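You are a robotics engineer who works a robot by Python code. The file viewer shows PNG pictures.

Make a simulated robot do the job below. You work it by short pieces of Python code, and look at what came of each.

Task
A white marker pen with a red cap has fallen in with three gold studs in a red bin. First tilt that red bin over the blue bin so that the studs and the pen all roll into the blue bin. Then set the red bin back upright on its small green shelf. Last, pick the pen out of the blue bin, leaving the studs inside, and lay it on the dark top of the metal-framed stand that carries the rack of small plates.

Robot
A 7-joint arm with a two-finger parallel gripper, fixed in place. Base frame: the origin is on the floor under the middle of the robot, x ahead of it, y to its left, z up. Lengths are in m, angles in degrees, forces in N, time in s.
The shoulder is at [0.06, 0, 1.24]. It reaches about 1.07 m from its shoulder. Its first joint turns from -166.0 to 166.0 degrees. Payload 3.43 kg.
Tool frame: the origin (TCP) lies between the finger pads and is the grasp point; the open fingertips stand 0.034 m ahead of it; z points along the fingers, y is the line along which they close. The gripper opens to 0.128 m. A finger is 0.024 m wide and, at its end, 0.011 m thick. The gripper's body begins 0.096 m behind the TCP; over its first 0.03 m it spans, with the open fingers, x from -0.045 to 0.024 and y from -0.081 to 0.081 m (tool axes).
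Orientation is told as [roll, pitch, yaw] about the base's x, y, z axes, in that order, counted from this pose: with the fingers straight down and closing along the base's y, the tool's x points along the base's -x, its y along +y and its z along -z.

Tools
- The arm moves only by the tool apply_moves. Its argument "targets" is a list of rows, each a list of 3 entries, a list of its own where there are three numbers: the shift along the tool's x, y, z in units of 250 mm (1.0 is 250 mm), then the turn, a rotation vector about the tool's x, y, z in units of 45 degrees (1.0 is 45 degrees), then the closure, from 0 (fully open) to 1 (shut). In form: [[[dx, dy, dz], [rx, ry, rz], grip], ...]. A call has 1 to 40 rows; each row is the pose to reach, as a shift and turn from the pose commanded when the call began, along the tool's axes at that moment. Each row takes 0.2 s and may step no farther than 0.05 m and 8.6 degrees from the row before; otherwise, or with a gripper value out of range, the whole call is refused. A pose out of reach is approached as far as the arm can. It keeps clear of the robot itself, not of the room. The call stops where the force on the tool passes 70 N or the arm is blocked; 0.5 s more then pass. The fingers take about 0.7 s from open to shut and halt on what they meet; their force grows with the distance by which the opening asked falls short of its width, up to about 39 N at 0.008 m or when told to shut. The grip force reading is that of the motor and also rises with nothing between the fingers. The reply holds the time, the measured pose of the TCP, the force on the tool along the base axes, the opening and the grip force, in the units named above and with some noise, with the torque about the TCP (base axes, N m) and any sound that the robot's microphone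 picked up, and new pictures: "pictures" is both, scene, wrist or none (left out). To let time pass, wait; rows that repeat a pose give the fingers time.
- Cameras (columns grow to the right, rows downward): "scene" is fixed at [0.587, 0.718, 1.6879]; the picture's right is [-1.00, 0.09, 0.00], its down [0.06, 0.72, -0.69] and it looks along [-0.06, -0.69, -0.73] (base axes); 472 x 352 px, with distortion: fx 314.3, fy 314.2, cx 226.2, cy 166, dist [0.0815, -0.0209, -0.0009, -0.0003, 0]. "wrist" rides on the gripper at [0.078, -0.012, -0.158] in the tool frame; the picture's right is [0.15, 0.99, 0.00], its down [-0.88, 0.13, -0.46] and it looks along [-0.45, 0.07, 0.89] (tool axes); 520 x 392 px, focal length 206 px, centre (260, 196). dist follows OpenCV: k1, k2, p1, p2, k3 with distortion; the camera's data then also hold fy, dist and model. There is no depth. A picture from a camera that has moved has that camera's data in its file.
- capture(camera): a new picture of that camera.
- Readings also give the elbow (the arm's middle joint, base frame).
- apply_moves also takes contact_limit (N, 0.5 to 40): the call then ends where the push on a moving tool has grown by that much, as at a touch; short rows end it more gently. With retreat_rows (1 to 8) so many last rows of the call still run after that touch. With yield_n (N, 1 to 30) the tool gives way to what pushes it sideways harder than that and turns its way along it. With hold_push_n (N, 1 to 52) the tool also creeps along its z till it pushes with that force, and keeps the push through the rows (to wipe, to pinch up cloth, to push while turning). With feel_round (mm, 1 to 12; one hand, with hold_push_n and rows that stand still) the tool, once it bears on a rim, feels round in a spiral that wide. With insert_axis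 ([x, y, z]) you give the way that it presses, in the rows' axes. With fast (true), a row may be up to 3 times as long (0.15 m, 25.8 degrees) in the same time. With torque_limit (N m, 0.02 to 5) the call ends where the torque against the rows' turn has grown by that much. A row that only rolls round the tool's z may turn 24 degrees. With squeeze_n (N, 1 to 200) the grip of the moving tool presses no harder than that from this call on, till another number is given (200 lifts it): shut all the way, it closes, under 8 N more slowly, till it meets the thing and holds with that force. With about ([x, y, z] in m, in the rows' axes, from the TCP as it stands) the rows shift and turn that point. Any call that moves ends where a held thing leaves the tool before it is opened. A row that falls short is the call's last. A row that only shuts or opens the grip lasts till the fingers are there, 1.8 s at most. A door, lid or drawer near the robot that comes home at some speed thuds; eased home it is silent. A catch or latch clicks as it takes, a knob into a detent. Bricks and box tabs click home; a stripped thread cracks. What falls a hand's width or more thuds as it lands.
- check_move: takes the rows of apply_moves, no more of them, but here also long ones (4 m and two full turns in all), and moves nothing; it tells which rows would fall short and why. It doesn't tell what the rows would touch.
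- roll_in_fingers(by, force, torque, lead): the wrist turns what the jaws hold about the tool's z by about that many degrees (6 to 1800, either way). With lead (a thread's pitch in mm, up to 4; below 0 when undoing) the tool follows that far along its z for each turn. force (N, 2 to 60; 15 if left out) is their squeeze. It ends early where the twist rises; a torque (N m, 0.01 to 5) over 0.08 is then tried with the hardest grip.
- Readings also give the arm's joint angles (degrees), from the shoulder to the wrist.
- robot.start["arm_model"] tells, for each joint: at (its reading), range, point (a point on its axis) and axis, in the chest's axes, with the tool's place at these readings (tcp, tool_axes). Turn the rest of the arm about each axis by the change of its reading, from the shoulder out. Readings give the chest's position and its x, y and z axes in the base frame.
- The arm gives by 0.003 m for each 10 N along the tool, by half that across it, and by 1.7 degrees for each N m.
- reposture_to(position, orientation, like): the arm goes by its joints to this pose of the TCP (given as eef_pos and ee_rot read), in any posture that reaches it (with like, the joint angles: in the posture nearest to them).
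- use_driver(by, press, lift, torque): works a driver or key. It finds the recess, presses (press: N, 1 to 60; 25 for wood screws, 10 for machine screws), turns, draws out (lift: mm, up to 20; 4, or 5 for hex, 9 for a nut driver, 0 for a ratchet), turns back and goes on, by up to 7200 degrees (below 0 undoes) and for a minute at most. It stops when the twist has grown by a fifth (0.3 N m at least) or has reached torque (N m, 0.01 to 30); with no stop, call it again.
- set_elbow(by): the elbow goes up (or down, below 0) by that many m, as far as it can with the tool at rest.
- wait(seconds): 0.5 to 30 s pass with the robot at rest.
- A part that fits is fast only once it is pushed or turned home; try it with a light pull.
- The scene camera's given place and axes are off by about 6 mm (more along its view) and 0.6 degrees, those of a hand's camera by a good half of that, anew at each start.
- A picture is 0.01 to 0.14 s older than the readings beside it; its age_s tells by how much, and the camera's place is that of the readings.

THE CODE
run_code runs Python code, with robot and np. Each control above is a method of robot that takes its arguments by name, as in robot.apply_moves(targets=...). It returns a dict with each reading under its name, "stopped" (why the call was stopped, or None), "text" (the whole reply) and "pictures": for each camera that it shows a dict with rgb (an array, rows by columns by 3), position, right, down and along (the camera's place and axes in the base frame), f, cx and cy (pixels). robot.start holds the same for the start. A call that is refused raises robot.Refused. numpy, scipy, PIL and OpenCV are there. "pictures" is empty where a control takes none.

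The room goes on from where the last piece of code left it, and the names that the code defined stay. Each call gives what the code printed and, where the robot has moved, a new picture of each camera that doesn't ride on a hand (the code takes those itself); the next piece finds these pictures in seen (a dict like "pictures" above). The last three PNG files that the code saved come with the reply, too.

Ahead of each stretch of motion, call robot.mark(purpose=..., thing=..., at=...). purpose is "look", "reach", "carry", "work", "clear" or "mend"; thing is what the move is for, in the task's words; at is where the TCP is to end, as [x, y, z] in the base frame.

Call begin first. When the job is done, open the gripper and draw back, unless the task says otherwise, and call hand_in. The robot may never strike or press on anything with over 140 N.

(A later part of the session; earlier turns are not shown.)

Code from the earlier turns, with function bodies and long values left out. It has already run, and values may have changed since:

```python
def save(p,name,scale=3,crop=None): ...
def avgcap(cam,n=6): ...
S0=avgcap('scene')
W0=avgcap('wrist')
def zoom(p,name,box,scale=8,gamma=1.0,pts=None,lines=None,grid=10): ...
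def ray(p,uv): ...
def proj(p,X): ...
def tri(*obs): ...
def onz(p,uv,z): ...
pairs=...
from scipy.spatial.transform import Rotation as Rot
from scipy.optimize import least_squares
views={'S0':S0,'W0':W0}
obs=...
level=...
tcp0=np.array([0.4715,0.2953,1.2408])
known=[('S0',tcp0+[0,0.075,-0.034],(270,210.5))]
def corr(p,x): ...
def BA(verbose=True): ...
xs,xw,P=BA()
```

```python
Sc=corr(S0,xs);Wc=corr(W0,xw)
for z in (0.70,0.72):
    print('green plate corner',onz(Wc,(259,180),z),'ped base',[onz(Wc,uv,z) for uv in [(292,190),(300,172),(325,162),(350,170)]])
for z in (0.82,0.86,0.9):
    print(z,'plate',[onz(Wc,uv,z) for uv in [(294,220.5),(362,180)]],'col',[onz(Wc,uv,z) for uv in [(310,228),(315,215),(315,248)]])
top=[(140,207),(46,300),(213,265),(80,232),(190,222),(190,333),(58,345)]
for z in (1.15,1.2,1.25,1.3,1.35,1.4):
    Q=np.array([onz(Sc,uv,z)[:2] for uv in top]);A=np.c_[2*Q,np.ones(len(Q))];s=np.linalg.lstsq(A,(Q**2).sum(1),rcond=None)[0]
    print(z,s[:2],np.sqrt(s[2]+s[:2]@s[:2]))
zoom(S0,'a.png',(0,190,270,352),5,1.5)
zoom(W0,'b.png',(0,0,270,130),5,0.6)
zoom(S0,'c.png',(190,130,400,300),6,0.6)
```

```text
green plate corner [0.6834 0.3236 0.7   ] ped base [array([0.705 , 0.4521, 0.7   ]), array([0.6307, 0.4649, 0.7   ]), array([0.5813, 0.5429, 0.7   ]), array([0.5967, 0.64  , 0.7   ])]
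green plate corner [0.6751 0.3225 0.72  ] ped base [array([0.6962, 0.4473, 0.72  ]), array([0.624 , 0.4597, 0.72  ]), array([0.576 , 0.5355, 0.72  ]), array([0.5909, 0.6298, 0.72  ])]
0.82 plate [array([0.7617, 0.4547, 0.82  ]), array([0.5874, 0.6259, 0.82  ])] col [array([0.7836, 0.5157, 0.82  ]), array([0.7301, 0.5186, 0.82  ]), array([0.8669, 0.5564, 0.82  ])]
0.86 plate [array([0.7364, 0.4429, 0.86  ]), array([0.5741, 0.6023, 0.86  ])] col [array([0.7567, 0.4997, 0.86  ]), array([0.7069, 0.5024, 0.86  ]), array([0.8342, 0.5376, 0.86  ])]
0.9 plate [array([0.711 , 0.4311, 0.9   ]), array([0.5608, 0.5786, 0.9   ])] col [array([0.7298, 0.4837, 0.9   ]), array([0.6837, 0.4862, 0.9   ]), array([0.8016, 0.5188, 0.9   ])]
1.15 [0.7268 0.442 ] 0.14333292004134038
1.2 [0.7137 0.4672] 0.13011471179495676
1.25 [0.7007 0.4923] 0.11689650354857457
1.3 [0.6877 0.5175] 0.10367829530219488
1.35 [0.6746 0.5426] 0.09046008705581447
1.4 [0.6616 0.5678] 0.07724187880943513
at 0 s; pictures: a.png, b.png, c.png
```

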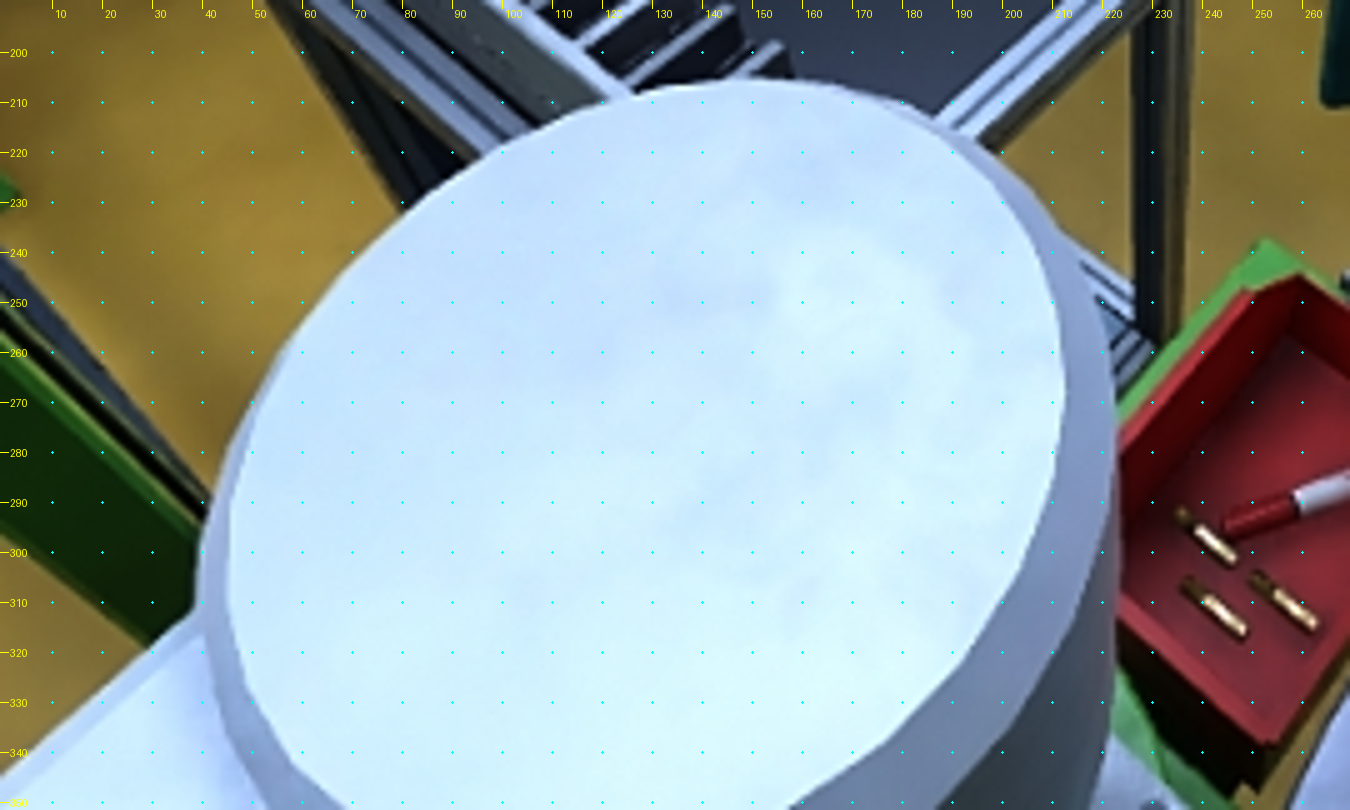

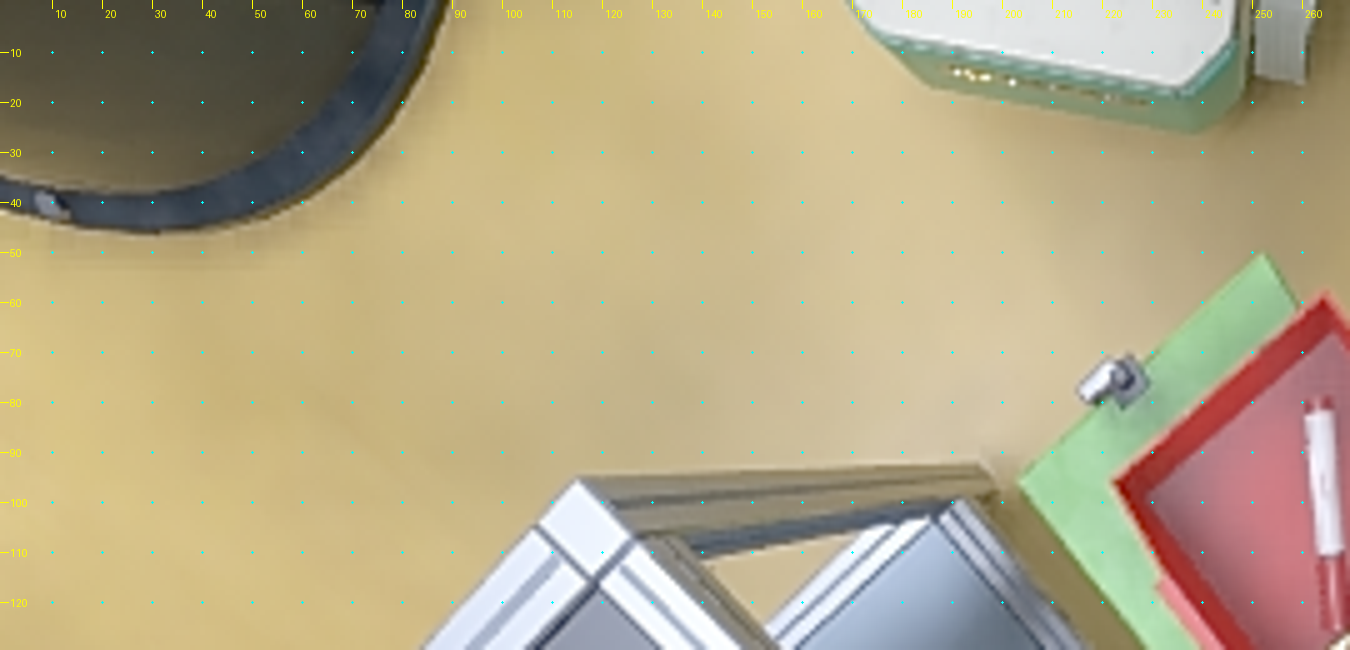

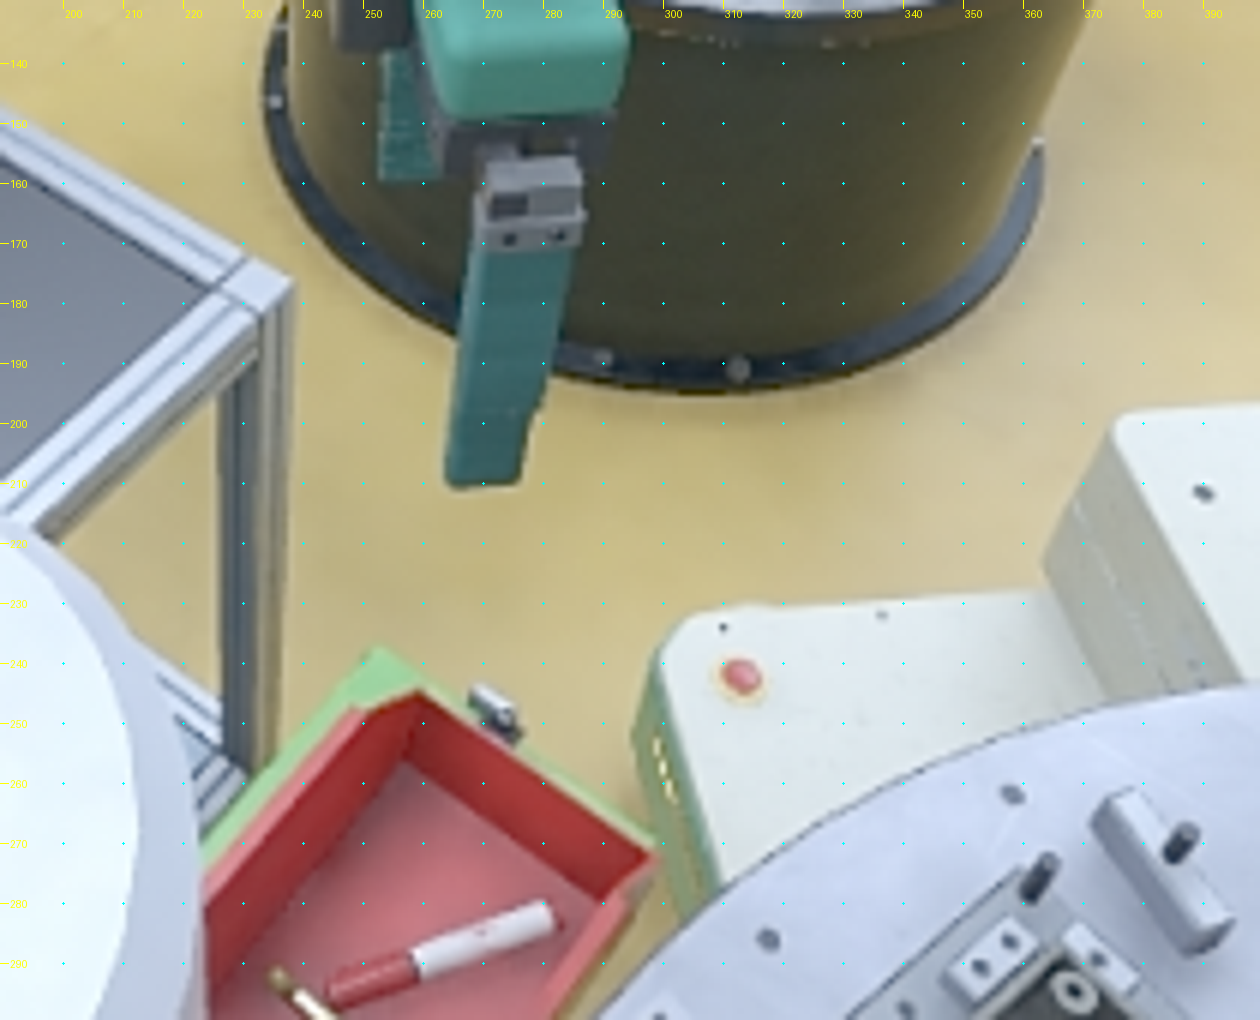

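```python
print(onz(Wc,(10,40),0.04),[onz(Sc,uv,0.04) for uv in [(290,189),(235.5,146.5),(312.5,191)]])
print(proj(Sc,tcp0+[0.012,-0.064,-0.034]))
print('leg foot',onz(Wc,(196,92),0.0))
AM=robot.start['arm_model'];chest=np.array([0.06,0,1.24])
def fk(q,full=False):
    R=np.eye(3);t=np.zeros(3);pts=[]
    for i in range(7):
        a=np.array(AM['axis'][i]);a=a/np.linalg.norm(a);p=np.array(AM['point'][i])
        pts.append(R@p+t+chest)
        Ri=Rot.from_rotvec(a*np.radians(q[i]-AM['at'][i])).as_matrix()
        t=R@(p-Ri@p)+t;R=R@Ri
    out=(R@np.array(AM['tcp'])+t+chest,R@np.array(AM['tool_axes']).T)
    return out+(pts,) if full else out
lo,hi=np.array(AM['range']).T
def ik(p,R,q0):
    def r(q):
        a,B=fk(q);return np.r_[(a-p)*1000,np.degrees(Rot.from_matrix(B@R.T).as_rotvec())*5,(q-q0)*0.003,((q-(lo+hi)/2)/((hi-lo)/2))**5*0.5]
    s=least_squares(r,np.clip(q0,lo+.1,hi-.1),bounds=(lo,hi));return s.x,np.linalg.norm(s.fun[:6])
R0=np.diag([-1.,1,-1])
def Rrpy(r,p,y): return Rot.from_euler('xyz',[r,p,y],degrees=True).as_matrix()@R0
Rz=lambda a:Rot.from_euler('z',a,degrees=True).as_matrix()
Ry=lambda a:Rot.from_euler('y',a,degrees=True).as_matrix()
Rx=lambda a:Rot.from_euler('x',a,degrees=True).as_matrix()
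Bc=[onz(Sc,uv,0.8957) for uv in [(168.3,132),(149.3,115),(96.3,139),(113.5,158.5)]]
print(np.array(Bc),np.mean(Bc,0),np.linalg.norm(Bc[0]-Bc[1]),np.linalg.norm(Bc[2]-Bc[1]),np.degrees(np.arctan2(*(Bc[2]-Bc[1])[[1,0]])))
# bin frame: origin front lip centre, x to the back, y to side B, z up
for lean in (0,15,30):
    g=np.array([0.125,-0.076,0.03]);Rg=Ry(lean)@R0
    q=np.array(AM['at'])
    print('lean',lean)
    for L,yaw,th in [((0.37,0.231,0.746),45,0),((0.37,0.231,0.95),45,0),((0.6,0,1.0),0,10),((0.87,-0.26,1.0),-54,30),((0.87,-0.26,0.96),-54,60),((0.87,-0.26,0.92),-54,90),((0.87,-0.26,0.91),-54,105),((0.87,-0.26,0.91),-54,120)]:
        Rb=Rz(yaw)@Ry(-th);p=np.array(L)+Rb@g
        q,e=ik(p,Rb@Rg,q);print(yaw,th,np.round(q),round(e,2),fk(q,True)[2][3],fk(q,True)[2][5])
```

```text
[ 0.3538 -1.0746  0.04  ] [array([ 0.0289, -0.6221,  0.04  ]), array([ 0.3525, -1.0802,  0.04  ]), array([-0.1177, -0.5924,  0.04  ])]
[[252.8306 159.0656]]
leg foot [ 0.4586 -0.0996  0.    ]
[[ 0.7266 -0.2559  0.8957]
 [ 0.8085 -0.3718  0.8957]
 [ 0.9937 -0.235   0.8957]
 [ 0.9139 -0.1231  0.8957]] [ 0.8607 -0.2465  0.8957] 0.1419177073339988 0.2302481705886423 36.43598199924346
lean 0
45 0 [  19.   79. -110.  105. -106.   74. -135.] 0.0 [ 0.4739 -0.1013  1.1455] [0.5121 0.2657 1.027 ]
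45 0 [  21.   94.  -95.  113.  -88.   84. -134.] 0.0 [ 0.4791 -0.1186  1.2684] [0.5121 0.2657 1.231 ]
0 10 [  51.   96.  -88.   94.  -91.   84. -137.] 0.0 [ 0.3649 -0.3089  1.2866] [ 0.6743 -0.076   1.2984]
-54 30 [  43.   96.  -92.   47. -110.   77. -119.] 0.0 [ 0.4028 -0.2664  1.2854] [ 0.7896 -0.2786  1.3059]
-54 60 [  51.  100. -107.   85. -140.   77.  -79.] 0.0 [ 0.3591 -0.3115  1.3036] [ 0.7022 -0.1584  1.2088]
-54 90 [  38.  103. -136.   94. -159.   96.  -44.] 0.0 [ 0.4162 -0.2417  1.3125] [ 0.6433 -0.0773  1.045 ]
-54 105 [  30.   99. -147.   90. -164.  109.  -35.] 0.0 [ 0.4484 -0.1968  1.2714] [ 0.6299 -0.0589  0.958 ]
-54 120 [  25.   92. -147.   80. -164.  115.  -36.] 51.88 [ 0.4637 -0.1654  1.2244] [ 0.6572 -0.0319  0.9164]
lean 15
45 0 [  11.   79. -109.   92.  -92.   83. -143.] 0.0 [ 0.484  -0.0462  1.1474] [0.5581 0.3116 1.0184]
45 0 [  14.   97.  -99.  101.  -75.   91. -140.] 0.0 [ 0.4892 -0.0643  1.2868] [0.5581 0.3116 1.2224]
0 10 [  43.   99.  -94.   79.  -77.   92. -145.] 0.0 [ 0.4009 -0.2638  1.3087] [ 0.7398 -0.076   1.3013]
-54 30 [  28.   98. -105.   11.  -83.   81. -143.] 10.0 [ 0.4589 -0.1709  1.2871] [ 0.8131 -0.3225  1.3288]
-54 60 [  52.   98.  -99.   77. -125.   77.  -94.] 0.0 [ 0.3596 -0.3122  1.2975] [ 0.7257 -0.1906  1.2607]
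-54 90 [  45.  103. -123.   96. -152.   88.  -56.] 0.0 [ 0.3859 -0.28    1.3173] [ 0.6484 -0.0843  1.11  ]
-54 105 [  36.  103. -138.   97. -158.   99.  -41.] 0.0 [ 0.4262 -0.2286  1.3049] [ 0.6249 -0.052   1.023 ]
-54 120 [  29.   97. -147.   91. -164.  112.  -34.] 0.0 [ 0.4532 -0.1889  1.2564] [ 0.614  -0.037   0.9383]
lean 30
45 0 [   3.   80. -111.   77.  -80.   93. -150.] 0.0 [0.4861 0.0178 1.1472] [0.6009 0.3544 0.9934]
45 0 [   6.   99. -107.   88.  -63.   99. -147.] 0.0 [ 0.4924 -0.0033  1.2997] [0.6009 0.3544 1.1974]
0 10 [  33.  102. -105.   61.  -64.  101. -155.] 0.0 [ 0.4387 -0.2017  1.3204] [ 0.8038 -0.076   1.2871]
-54 30 [  30.   98. -112.   11.  -68.   87. -146.] 52.89 [ 0.452  -0.1855  1.2894] [ 0.8001 -0.3502  1.3331]
-54 60 [  19.   95.  -70.    2. -128.   80. -141.] 64.69 [ 0.4803 -0.1055  1.2923] [ 0.8365 -0.2561  1.3174]
-54 90 [   7.   86.  -79.    2. -155.   74. -110.] 163.89 [ 0.4954 -0.0171  1.2146] [ 0.8737 -0.0938  1.1803]
-54 105 [   2.   76. -104.    2. -159.   75.  -83.] 182.36 [0.4804 0.0234 1.1252] [ 0.8556 -0.0173  1.0373]
-54 120 [   0.   66. -125.    2. -162.   82.  -61.] 173.51 [0.4486 0.0299 1.0437] [0.8085 0.0048 0.9022]
at 0 s; pictures: none, as the robot has not moved
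```

```python
from scipy.interpolate import PchipInterpolator, CubicSpline
def pose_of(r): return np.array(r['eef_pos'],float),Rrpy(*r['ee_rot'])
cmd={'p':np.array([0.4715,0.2953,1.2408]),'R':R0.copy(),'g':0.0}
def rows_of(poses):
    return [[list(map(float,cmd['R'].T@(p-cmd['p'])/0.25)),list(map(float,np.degrees(Rot.from_matrix(cmd['R'].T@R).as_rotvec())/45)),float(np.clip(g,0,1))] for p,R,g in poses]
def timed(fun,vp=0.04,vr=7.0,ramp=3,N=400):
    ss=np.linspace(0,1,N+1);F=[fun(s) for s in ss]
    c=[0]
    for a,b in zip(F[:-1],F[1:]):
        c.append(c[-1]+max(np.linalg.norm(b[0]-a[0])/vp,np.degrees(Rot.from_matrix(a[1].T@b[1]).magnitude())/vr,1e-9))
    T=c[-1];n=2
    while True:
        w=np.array([min(1,(i+1)/(ramp+1),(n-i)/(ramp+1)) for i in range(n)])
        if w.sum()>=T: break
        n+=1
    return [fun(np.interp(u,c,ss)) for u in np.cumsum(w)/w.sum()*T]
def line(p,R=None,g=None,start=None):
    p0,Ra,g0=start or (cmd['p'].copy(),cmd['R'].copy(),cmd['g'])
    R=Ra if R is None else R;g=g0 if g is None else g;rv=Rot.from_matrix(Ra.T@R).as_rotvec();p=np.array(p,float)
    return lambda s:(p0+(p-p0)*s,Ra@Rot.from_rotvec(rv*s).as_matrix(),g0+(g-g0)*s)
def go(poses,quiet=False,**kw):
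    global last
    r=robot.apply_moves(targets=rows_of(poses),**kw);last=r
    p,R=pose_of(r)
    if r['stopped']: cmd.update(p=p,R=R,g=poses[-1][2])
    else: cmd.update(p=poses[-1][0].copy(),R=poses[-1][1].copy(),g=poses[-1][2])
    if not quiet:
        print(r['text']);print('rows',len(poses),'err',p-poses[-1][0],np.degrees(Rot.from_matrix(R@poses[-1][1].T).as_rotvec()),'stopped',r['stopped'])
    return r
def check(poses): print(robot.check_move(targets=rows_of(poses))['text'])
obs['bolt']={'S0':(235.5,146.5),'W0':(10,40)}
known.append(('S0',tcp0+[0.012,-0.064,-0.034],(252.5,159.5)))
xs,xw,P=BA(False);Sc=corr(S0,xs);Wc=corr(W0,xw)
bA=onz(Wc,(272.3,171.3),P['bB'][2]);print(bA,P['lA'],P['lB'],P['bB'],P['fA'],P['fB'])
d=(bA-P['lA'])+(P['bB']-P['lB']);yaw0=np.degrees(np.arctan2(d[1],d[0]));L0=(P['fA']+P['fB'])/2
print(yaw0,L0,[Rz(yaw0).T@(X-L0) for X in (bA,P['lA'],P['lB'],P['bB'],P['fA'],P['fB'])])
lean=18
Rg=Rz(yaw0)@Ry(lean)@R0;pg=L0+Rz(yaw0)@np.array([0.129,-0.079,0.033])
pre=pg-0.10*Rg[:,2]
ps=timed(line(pre,Rg,0.55));check(ps)
robot.mark(purpose='reach',thing='red bin',at=list(map(float,pg)))
r=go(ps)
W1=avgcap('wrist',4);save(W1,'w.png')
```

```text
[ 0.0012 -0.0062 -0.0018] [ 0.5082  0.1251 -0.0372] [-0.0002  0.0005  0.0007] [ 0.024  -0.1298 -0.0279] 6.404547567264113
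[0.6088 0.3545 0.7946] [0.4691 0.2127 0.7942] [0.3503 0.331  0.7944] [0.4908 0.4695 0.7946] [0.4237 0.177  0.7444] [0.3147 0.2835 0.7446]
45.015072660328265 [0.3692 0.2303 0.7445] [array([ 0.2572, -0.0816,  0.0501]), array([ 0.0582, -0.0831,  0.0497]), array([0.0579, 0.0846, 0.0499]), array([0.2551, 0.0831, 0.0501]), array([ 0.0008, -0.0762, -0.0001]), array([-0.0008,  0.0762,  0.0001])]
every row is in reach
time: 3.5
eef_pos: [0.5405, 0.2855, 0.8716]
ee_rot: [0.0, 18.1, 44.8]
wrist_force: [0.5, 0.3, -1.0]
wrist_torque: [-0.03, 0.02, -0.01]
gripper_width: 0.0571
finger_force: 0.0
joint angles: [8.6, 83.4, -99.8, 87.6, -86.0, 94.7, -145.2]
elbow: [0.4896, -0.0261, 1.1833]
joints allow a turn about the tool's z of: [320.0, -20.0]
chest position: [0.0611, -0.0004, 1.2398]
chest axes: [[1.0, -0.0002, 0.0], [0.0002, 1.0, 0.0], [0.0, 0.0, 1.0]]
rows 13 err [ 0.0024 -0.002  -0.001 ] [-0.0706  0.0708 -0.2151] stopped None
at 3 s; pictures: scene, w.png
```

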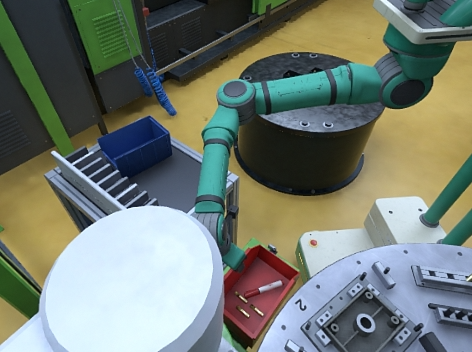

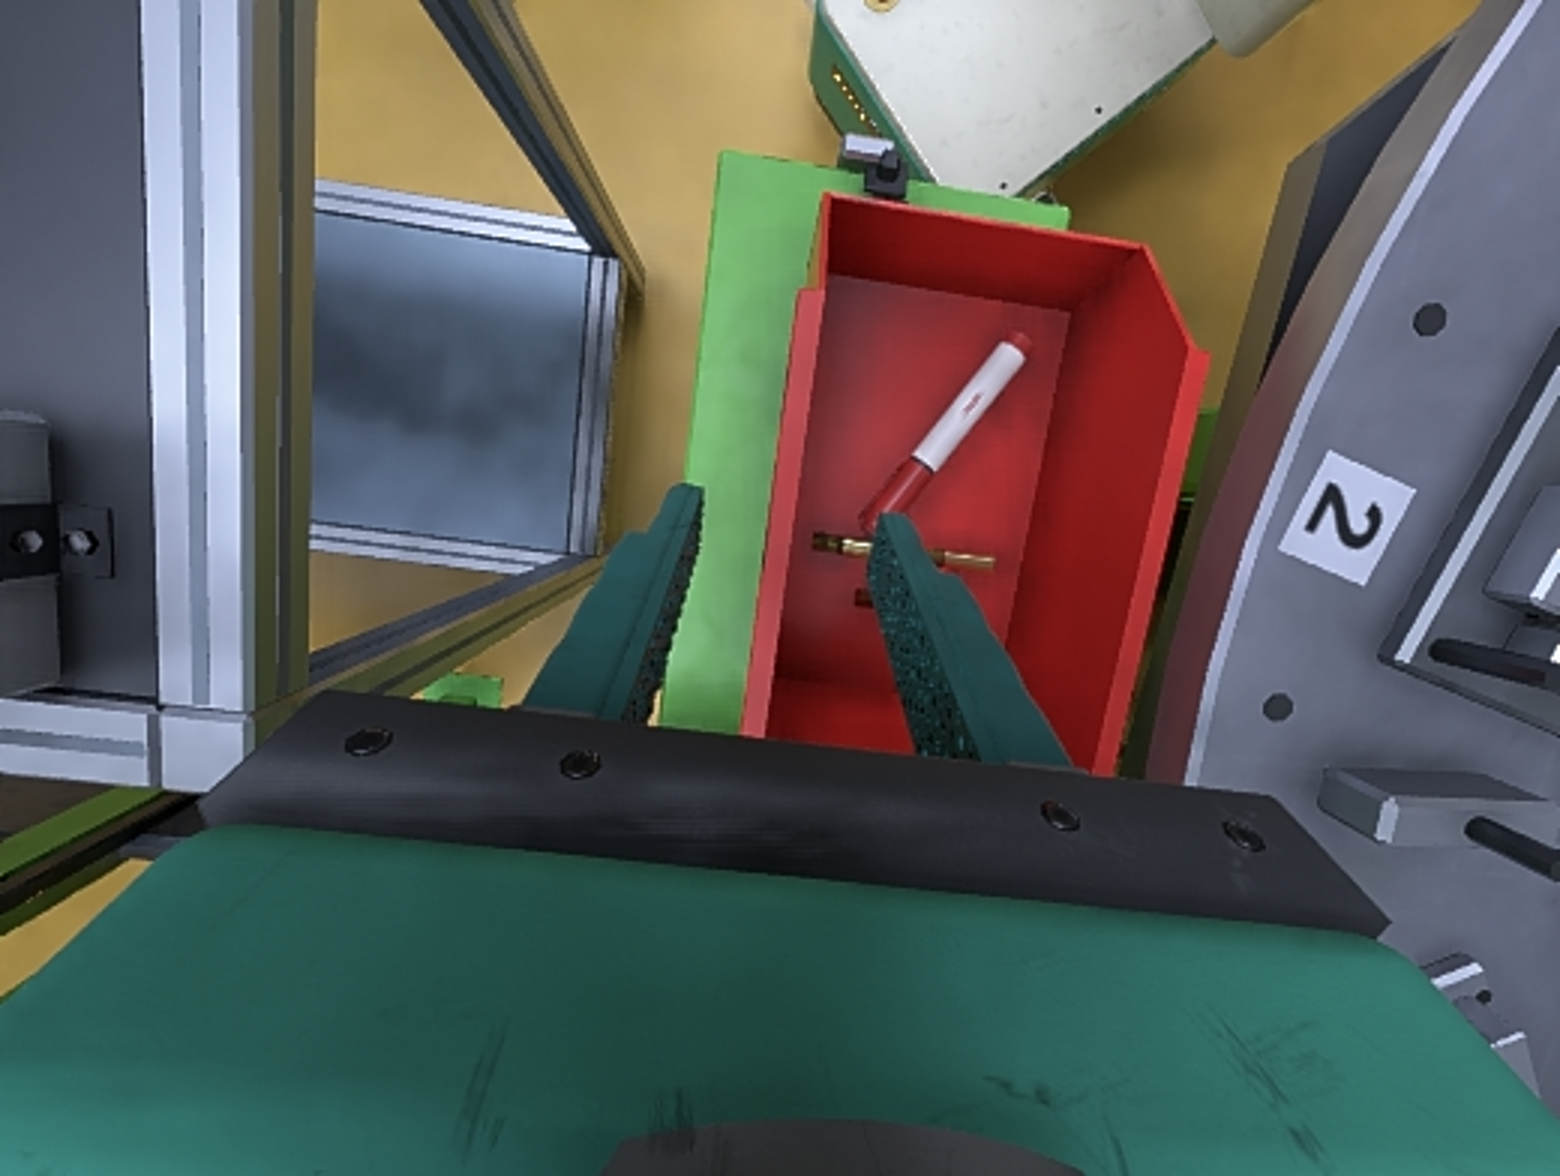

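```python
views['W1']=W1
u3=lambda x,y:((x+0.5)/3-0.5,(y+0.5)/3-0.5)
for n,xy in {'fA':(823,192),'fB':(1146,244),'lA':(798,288),'lB':(1211,352),'flA':(827,274),'sA':(720,151),'sB':(1070,207),'h2':(1429,319),'h1':(1278,707),'p1':(1013,350),'p2':(924,462)}.items(): obs[n]['W1']=u3(*xy)
obs['c5']={'W0':(229,214),'W1':u3(244,796)};del obs['c5']
obs['c6']={'W0':(213.5,211.8),'W1':u3(158,708)};level[6].append('c6')
xs,xw,P=BA();Sc=corr(S0,xs);Wc=corr(W0,xw)
bA=onz(Wc,(272.3,171.3),P['bB'][2])
d=(bA-P['lA'])+(P['bB']-P['lB']);yaw0=np.degrees(np.arctan2(d[1],d[0]));L0=(P['fA']+P['fB'])/2
print(yaw0,L0,[Rz(yaw0).T@(X-L0) for X in (bA,P['lA'],P['lB'],P['bB'],P['fA'],P['fB'],P['flA'],P['sA'])])
W1c=corr(W1,xw)
print([Rz(yaw0).T@(onz(W1c,u3(*xy),P['lA'][2])-L0) for xy in [(798,288),(825,291),(740,733),(767,736)]])
def meas(n=6):
    rs=[robot.capture(camera='wrist') for i in range(n)]
    return {k:np.mean([r[k] for r in rs],0) for k in ('eef_pos','ee_rot','wrist_force','wrist_torque','gripper_width') if k in rs[0]}
print(meas())
zoom(W1,'a.png',(250,50,420,260),6,0.8)
```

```text
[ 0.001  -0.0059 -0.0052] [0.5384 0.0884 0.0331] [ 0.0003 -0.0001  0.0001] [-0.0831 -0.1964 -0.0584] 14.570033913834267
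fA [0.4246 0.1752 0.7407] [array([-0. , -0.2]), array([-0.2,  0.2]), array([0.2, 0.1])]
fB [0.3146 0.2832 0.741 ] [array([0.2, 0.3]), array([-0.2,  0.1]), array([-0., -0.])]
bB [0.4916 0.4701 0.7918] [array([-0.1,  0.2]), array([-0.3, -0.2])]
flA [0.4313 0.1948 0.6943] [array([ 0.6, -0.1]), array([1.7, 0.1]), array([-0.5, -0.2])]
lA [0.4704 0.2112 0.7911] [array([ 0.1, -0.4]), array([-0.2,  0.4]), array([0.2, 0. ])]
lB [0.35   0.3306 0.7916] [array([ 0. , -0.1]), array([-0.1, -0.2]), array([-0. ,  0.2])]
sA [0.4356 0.1076 0.6771] [array([-0.5, -0. ]), array([ 0. , -0.2]), array([ 0.1, -0. ])]
sB [0.2947 0.2453 0.6771] [array([ 0.3, -0.3]), array([0.1, 0.1]), array([-0.1,  0.1])]
p1 [0.3694 0.2889 0.6908] [array([-0.2, -0.1]), array([-0.1, -0.3]), array([0. , 0.2])]
p2 [0.4457 0.3085 0.6946] [array([-0.5, -0.1]), array([-0. , -0.6]), array([0. , 0.2])]
st1 [0.4879 0.3402 0.6917] [array([ 0.2, -0. ]), array([-0. ,  0.2])]
st2 [0.4448 0.3811 0.6918] [array([0., 0.]), array([-0.1,  0. ])]
st3 [0.4878 0.3812 0.6918] [array([0.1, 0. ]), array([-0.1,  0.1])]
h1 [0.4162 0.4575 0.8186] [array([-0.1,  0.2]), array([-0. ,  0.2]), array([ 0.1, -0.1])]
h2 [0.297  0.3623 0.8184] [array([-0.1,  0.3]), array([-0.1,  0.1]), array([ 0.1, -0.1])]
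h3 [0.2836 0.4229 0.8313] [array([-0., -0.]), array([0., 0.])]
h4 [0.2498 0.402  0.8313] [array([-0.1,  0. ]), array([ 0. , -0.1])]
h5 [0.3066 0.4469 0.8498] [array([0., 0.]), array([-0., -0.])]
h6 [0.3235 0.4575 0.8497] [array([ 0.2, -0. ]), array([-0. ,  0.2])]
h7 [0.3307 0.4931 0.8497] [array([ 0.1, -0. ]), array([-0. ,  0.1])]
h8 [0.2182 0.3934 0.8498] [array([-0.2,  0.1]), array([ 0. , -0.1])]
h9 [0.3026 0.4804 0.8674] [array([ 0., -0.]), array([-0.,  0.])]
h10 [0.2272 0.4774 0.8731] [array([-0.1,  0. ]), array([ 0. , -0.1])]
c1 [ 0.4641 -0.1033  0.7795] [array([0.2, 0. ]), array([-0.1,  0.1])]
c2 [ 0.5169 -0.1025  0.7796] [array([-0.2,  0.1]), array([ 0. , -0.1])]
c3 [ 0.4912 -0.1303  0.7795] [array([ 0.2, -0. ]), array([-0. ,  0.1])]
c4 [ 0.4887 -0.0768  0.7796] [array([-0.3,  0. ]), array([ 0. , -0.2])]
B1 [ 0.7269 -0.2585  0.8951] [array([0.2, 0.1]), array([-0.1,  0.2])]
B2 [ 0.8109 -0.3763  0.8953] [array([-0.2, -0.1]), array([ 0. , -0.2])]
B3 [ 0.73   -0.258   0.7751] [array([0.1, 0.2]), array([-0.1,  0.1])]
bolt [ 0.3552 -1.0604  0.0588] [array([0., 0.]), array([-0.,  0.])]
c6 [0.7944 0.18   0.7794] [array([0.7, 0.1]), array([-0.1, -0.2])]
[(('known(270, 210.5)', 'S0'), array([-0.1151, -0.2888])), (('known(252.5, 159.5)', 'S0'), array([ 0.3309, -0.1764]))]
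45.13852156205095 [0.3696 0.2292 0.7409] [array([ 0.2588, -0.0822,  0.0509]), array([ 0.0584, -0.0841,  0.0503]), array([0.0581, 0.0854, 0.0507]), array([0.2568, 0.0835, 0.0509]), array([ 0.0005, -0.077 , -0.0002]), array([-0.0005,  0.077 ,  0.0002]), array([ 0.0191, -0.068 , -0.0465]), array([-0.0396, -0.1326, -0.0638])]
[array([ 0.0584, -0.0844,  0.0503]), array([ 0.0579, -0.0737,  0.0503]), array([ 0.2422, -0.0842,  0.0503]), array([ 0.2422, -0.0723,  0.0503])]
{}
at 3 s; pictures: a.png
```

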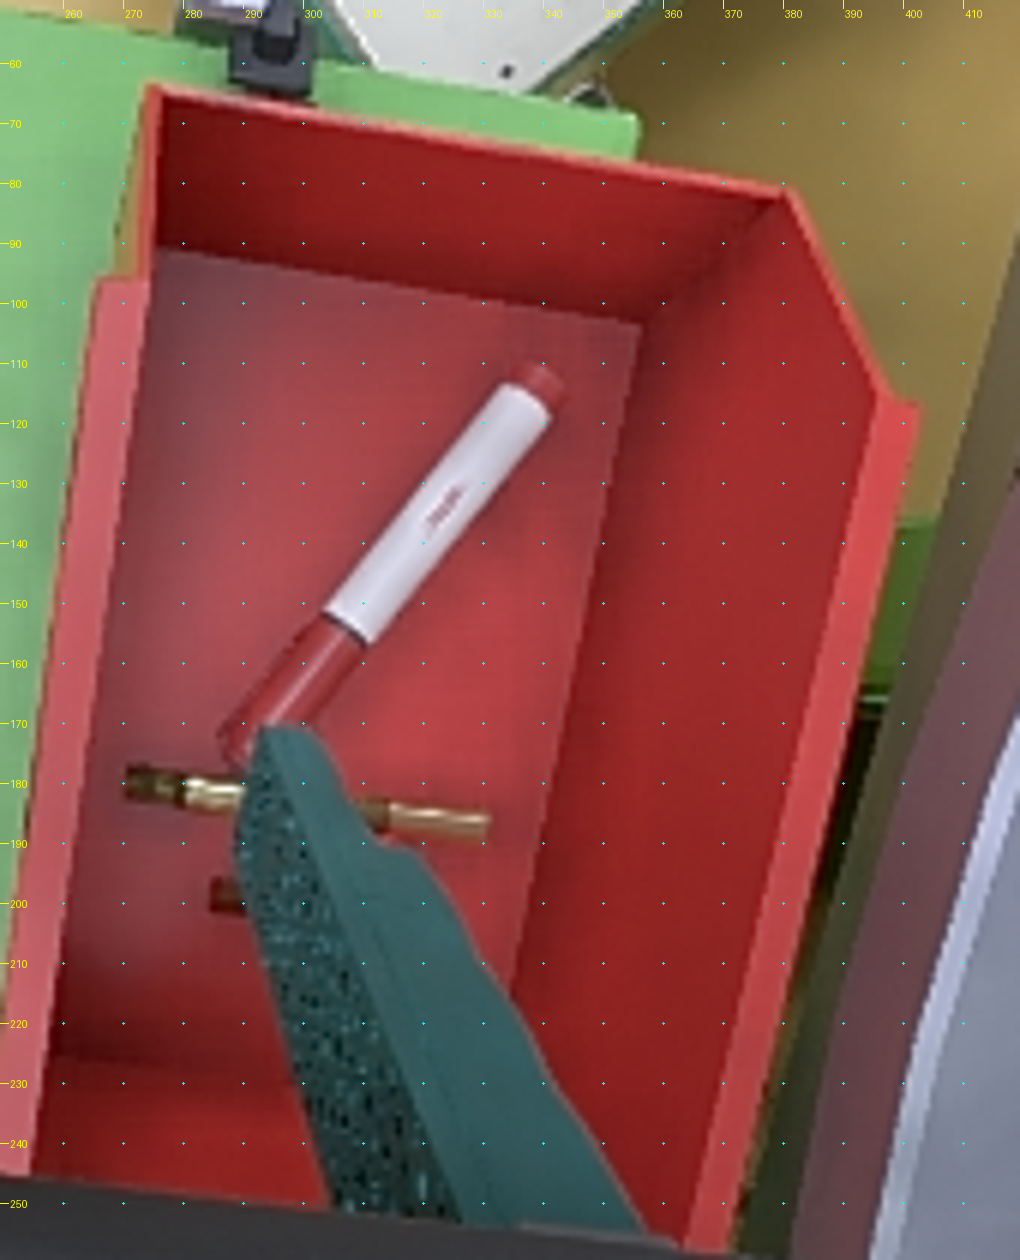

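```python
del obs['flA']['W1']
obs['flB']={'W0':(266,66),'W1':(356.3,103.3)}
xs,xw,P=BA(False);Sc=corr(S0,xs);Wc=corr(W0,xw)
L0=(P['fA']+P['fB'])/2
print(L0,[Rz(yaw0).T@(P[n]-L0) for n in ('flA','flB','lA')])
print([robot.capture(camera='wrist')['pictures']['wrist']['position'] for i in range(3)])
cmd['p']=cmd['p']+np.array([0.0018,-0.0014,-0.0007])
Rg=Rz(yaw0)@Ry(lean)@R0;gb=np.array([0.130,-0.0788,0.0325]);pg=L0+Rz(yaw0)@gb
ps=timed(line(pg,Rg,0.65),vp=0.028,ramp=2)
r=go(ps)
W2=avgcap('wrist',2);save(W2,'w1.png',2)
if not r['stopped'] and np.linalg.norm(r['wrist_force'])<4:
    r=go([(pg,Rg,1.0)])
W3=avgcap('wrist',4);save(W3,'w.png')
```

```text
[ 0.0017 -0.0062 -0.005 ] [0.5158 0.0237 0.0621] [0.0005 0.0001 0.0003] [-0.1003 -0.2148 -0.0513] 9.264597478031536
[0.3702 0.2296 0.7414] [array([ 0.0147, -0.0735, -0.0597]), array([ 0.0145,  0.0731, -0.0575]), array([ 0.0582, -0.0839,  0.0502])]
[array([0.5314, 0.2615, 1.0468]), array([0.5314, 0.2615, 1.0468]), array([0.5314, 0.2615, 1.0468])]
time: 5.1
eef_pos: [0.5169, 0.271, 0.7741]
ee_rot: [0.0, 18.3, 45.5]
wrist_force: [0.3, -0.4, 0.7]
wrist_torque: [0.0, 0.04, 0.0]
gripper_width: 0.0449
finger_force: 0.1
joint angles: [9.6, 77.0, -106.3, 87.7, -92.1, 88.5, -145.3]
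elbow: [0.4828, -0.0329, 1.1308]
joints allow a turn about the tool's z of: [320.0, -20.0]
chest position: [0.0615, -0.0004, 1.2398]
chest axes: [[1.0, 0.0, 0.0], [0.0, 1.0, 0.0], [0.0, 0.0, 1.0]]
rows 6 err [-0.0008  0.0048  0.0002] [-0.2133  0.2109  0.3615] stopped None
time: 5.6
eef_pos: [0.517, 0.2709, 0.7739]
ee_rot: [0.0, 18.3, 45.2]
wrist_force: [1.4, 0.5, 1.4]
mean force: [-0.14, -0.3, 0.25]
wrist_torque: [-0.25, 0.32, -0.12]
gripper_width: 0.0032
finger_force: 38.8
joint angles: [9.6, 76.9, -106.3, 87.7, -92.2, 88.4, -145.2]
elbow: [0.4828, -0.0329, 1.1308]
joints allow a turn about the tool's z of: [320.0, -20.0]
chest position: [0.0615, -0.0005, 1.2398]
chest axes: [[1.0, 0.0, 0.0], [0.0, 1.0, 0.0], [0.0, 0.0, 1.0]]
rows 1 err [-0.0007  0.0047 -0.    ] [-0.2128  0.2115  0.0615] stopped None
at 6 s; pictures: scene, w1.png, w.png
```

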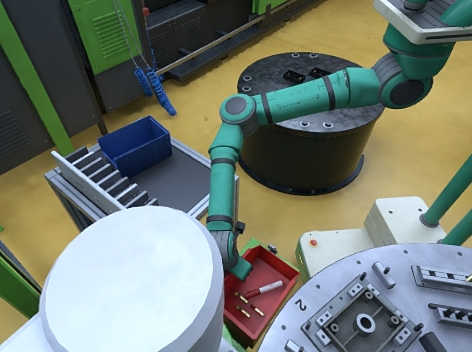

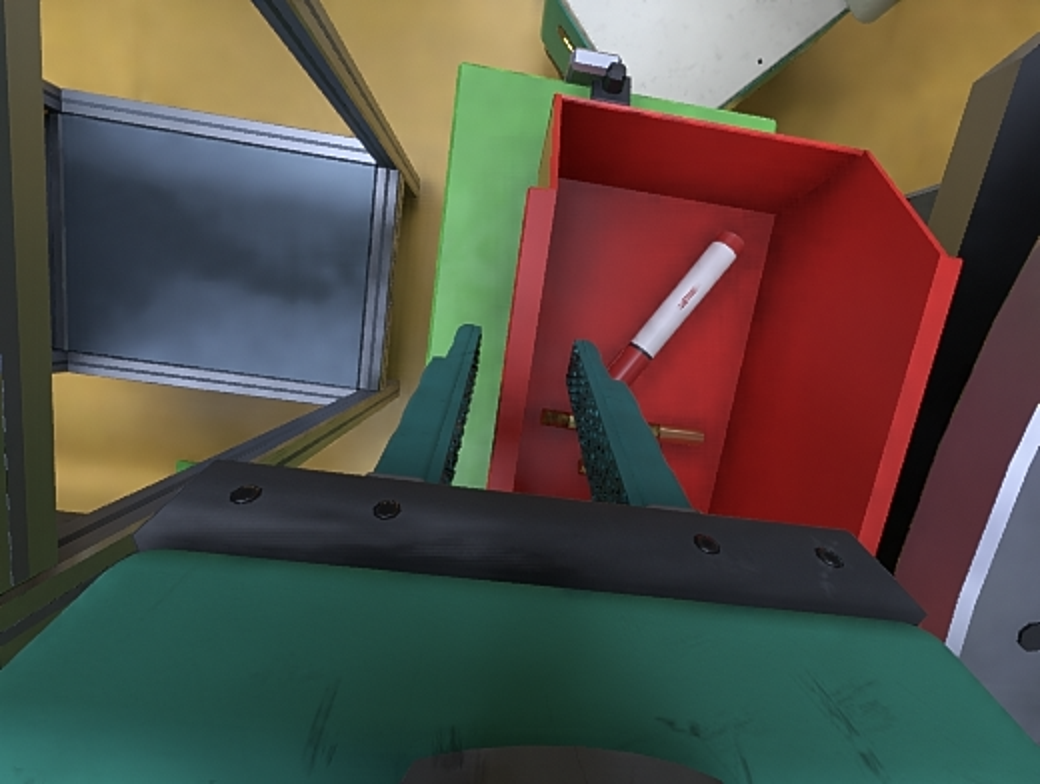

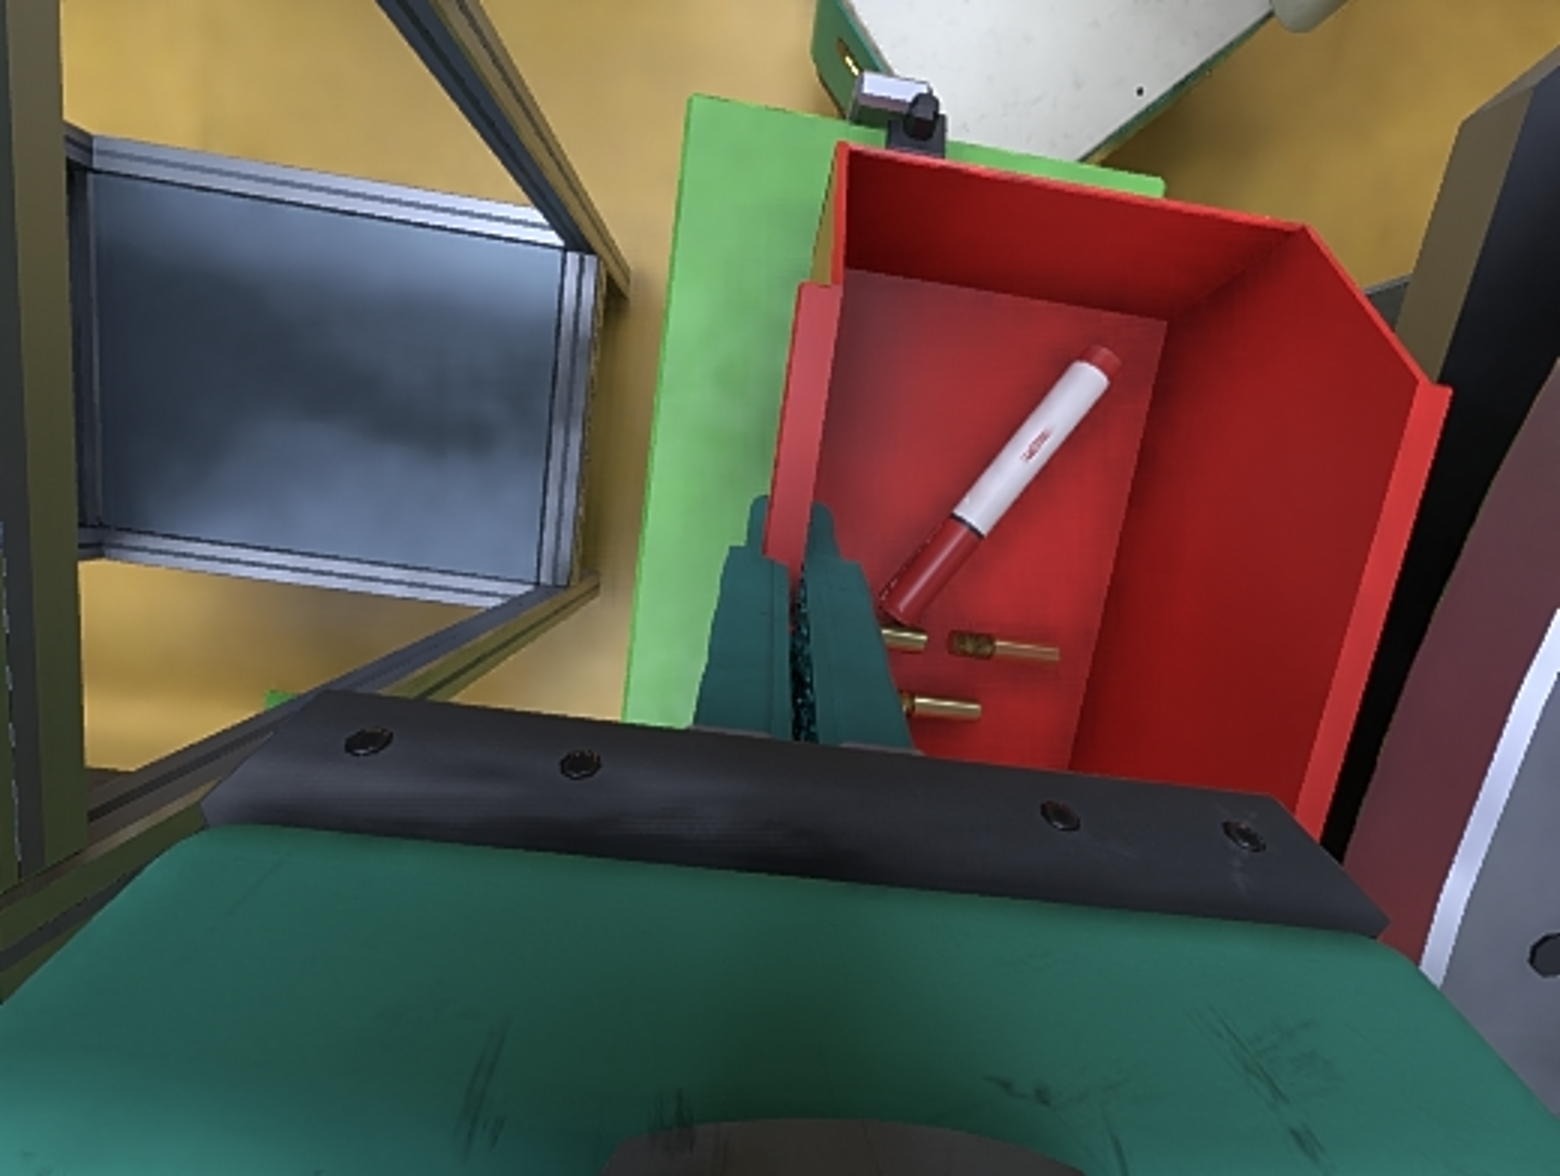

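```python
views['W2']=W2
u2=lambda x,y:((x+0.5)/2-0.5,(y+0.5)/2-0.5)
for n,xy in {'fA':(555,94),'fB':(868,149),'lA':(527,186),'lB':(962,258),'flB':(775,214),'sA':(459,63),'sB':(776,119)}.items(): obs[n]['W2']=u2(*xy)
xs,xw,P=BA(False);Sc=corr(S0,xs);Wc=corr(W0,xw)
L0=(P['fA']+P['fB'])/2;print(L0,P['sA'])
edge=[Rz(yaw0).T@(onz(Wc,uv,P['h1'][2])-L0) for uv in [(284,41),(290,62),(298,81),(308,104),(320,124),(334,144)]]
print(np.array(edge))
pG,RG=pose_of(last);cmd['p']=cmd['p']+np.array([-0.0007,0.003,0]);pGc=cmd['p'].copy()
side=Rz(yaw0)@np.array([0,-1.,0]);fwd=Rz(yaw0)@np.array([-1.,0,0])
assert min(e[1] for e in edge)>0.088
p0=cmd['p'].copy()
f=lambda s:(p0+np.array([0,0,0.20*s])+side*0.03*s**1.3+fwd*0.02*s**2,Rg,1.0)
ps=timed(f,vp=0.035,ramp=3)
robot.mark(purpose='carry',thing='red bin',at=[0.84,-0.33,1.08])
r=go(ps+[ps[-1]])
W4=avgcap('wrist',3);save(W4,'w.png')
```

```text
[ 0.0019 -0.004  -0.0054] [0.7233 0.0496 0.0946] [ 0.0011 -0.0029  0.0005] [-0.1778 -0.4937 -0.1544] 16.642413954799352
[0.3687 0.2263 0.7376] [0.4353 0.1035 0.6729]
[[0.0081 0.1252 0.0791]
 [0.0503 0.1142 0.0791]
 [0.0952 0.1086 0.0791]
 [0.1546 0.1018 0.0791]
 [0.2162 0.1025 0.0791]
 [0.2865 0.1077 0.0791]]
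time: 8.1
eef_pos: [0.5245, 0.2326, 0.9747]
ee_rot: [-0.3, 18.1, 45.1]
wrist_force: [0.1, -1.7, -4.0]
wrist_torque: [-0.27, -0.18, 0.02]
gripper_width: 0.0032
finger_force: 39.4
joint angles: [16.7, 91.0, -94.5, 99.1, -79.0, 99.9, -142.3]
elbow: [0.4868, -0.0882, 1.2445]
joints allow a turn about the tool's z of: [310.0, -30.0]
chest position: [0.0616, -0.0004, 1.2398]
chest axes: [[1.0, -0.0001, 0.0], [0.0001, 1.0, 0.0], [0.0, 0.0, 1.0]]
rows 10 err [ 0.0003 -0.0012  0.0008] [-0.2721 -0.1315  0.0544] stopped None
at 8 s; pictures: scene, w.png
```

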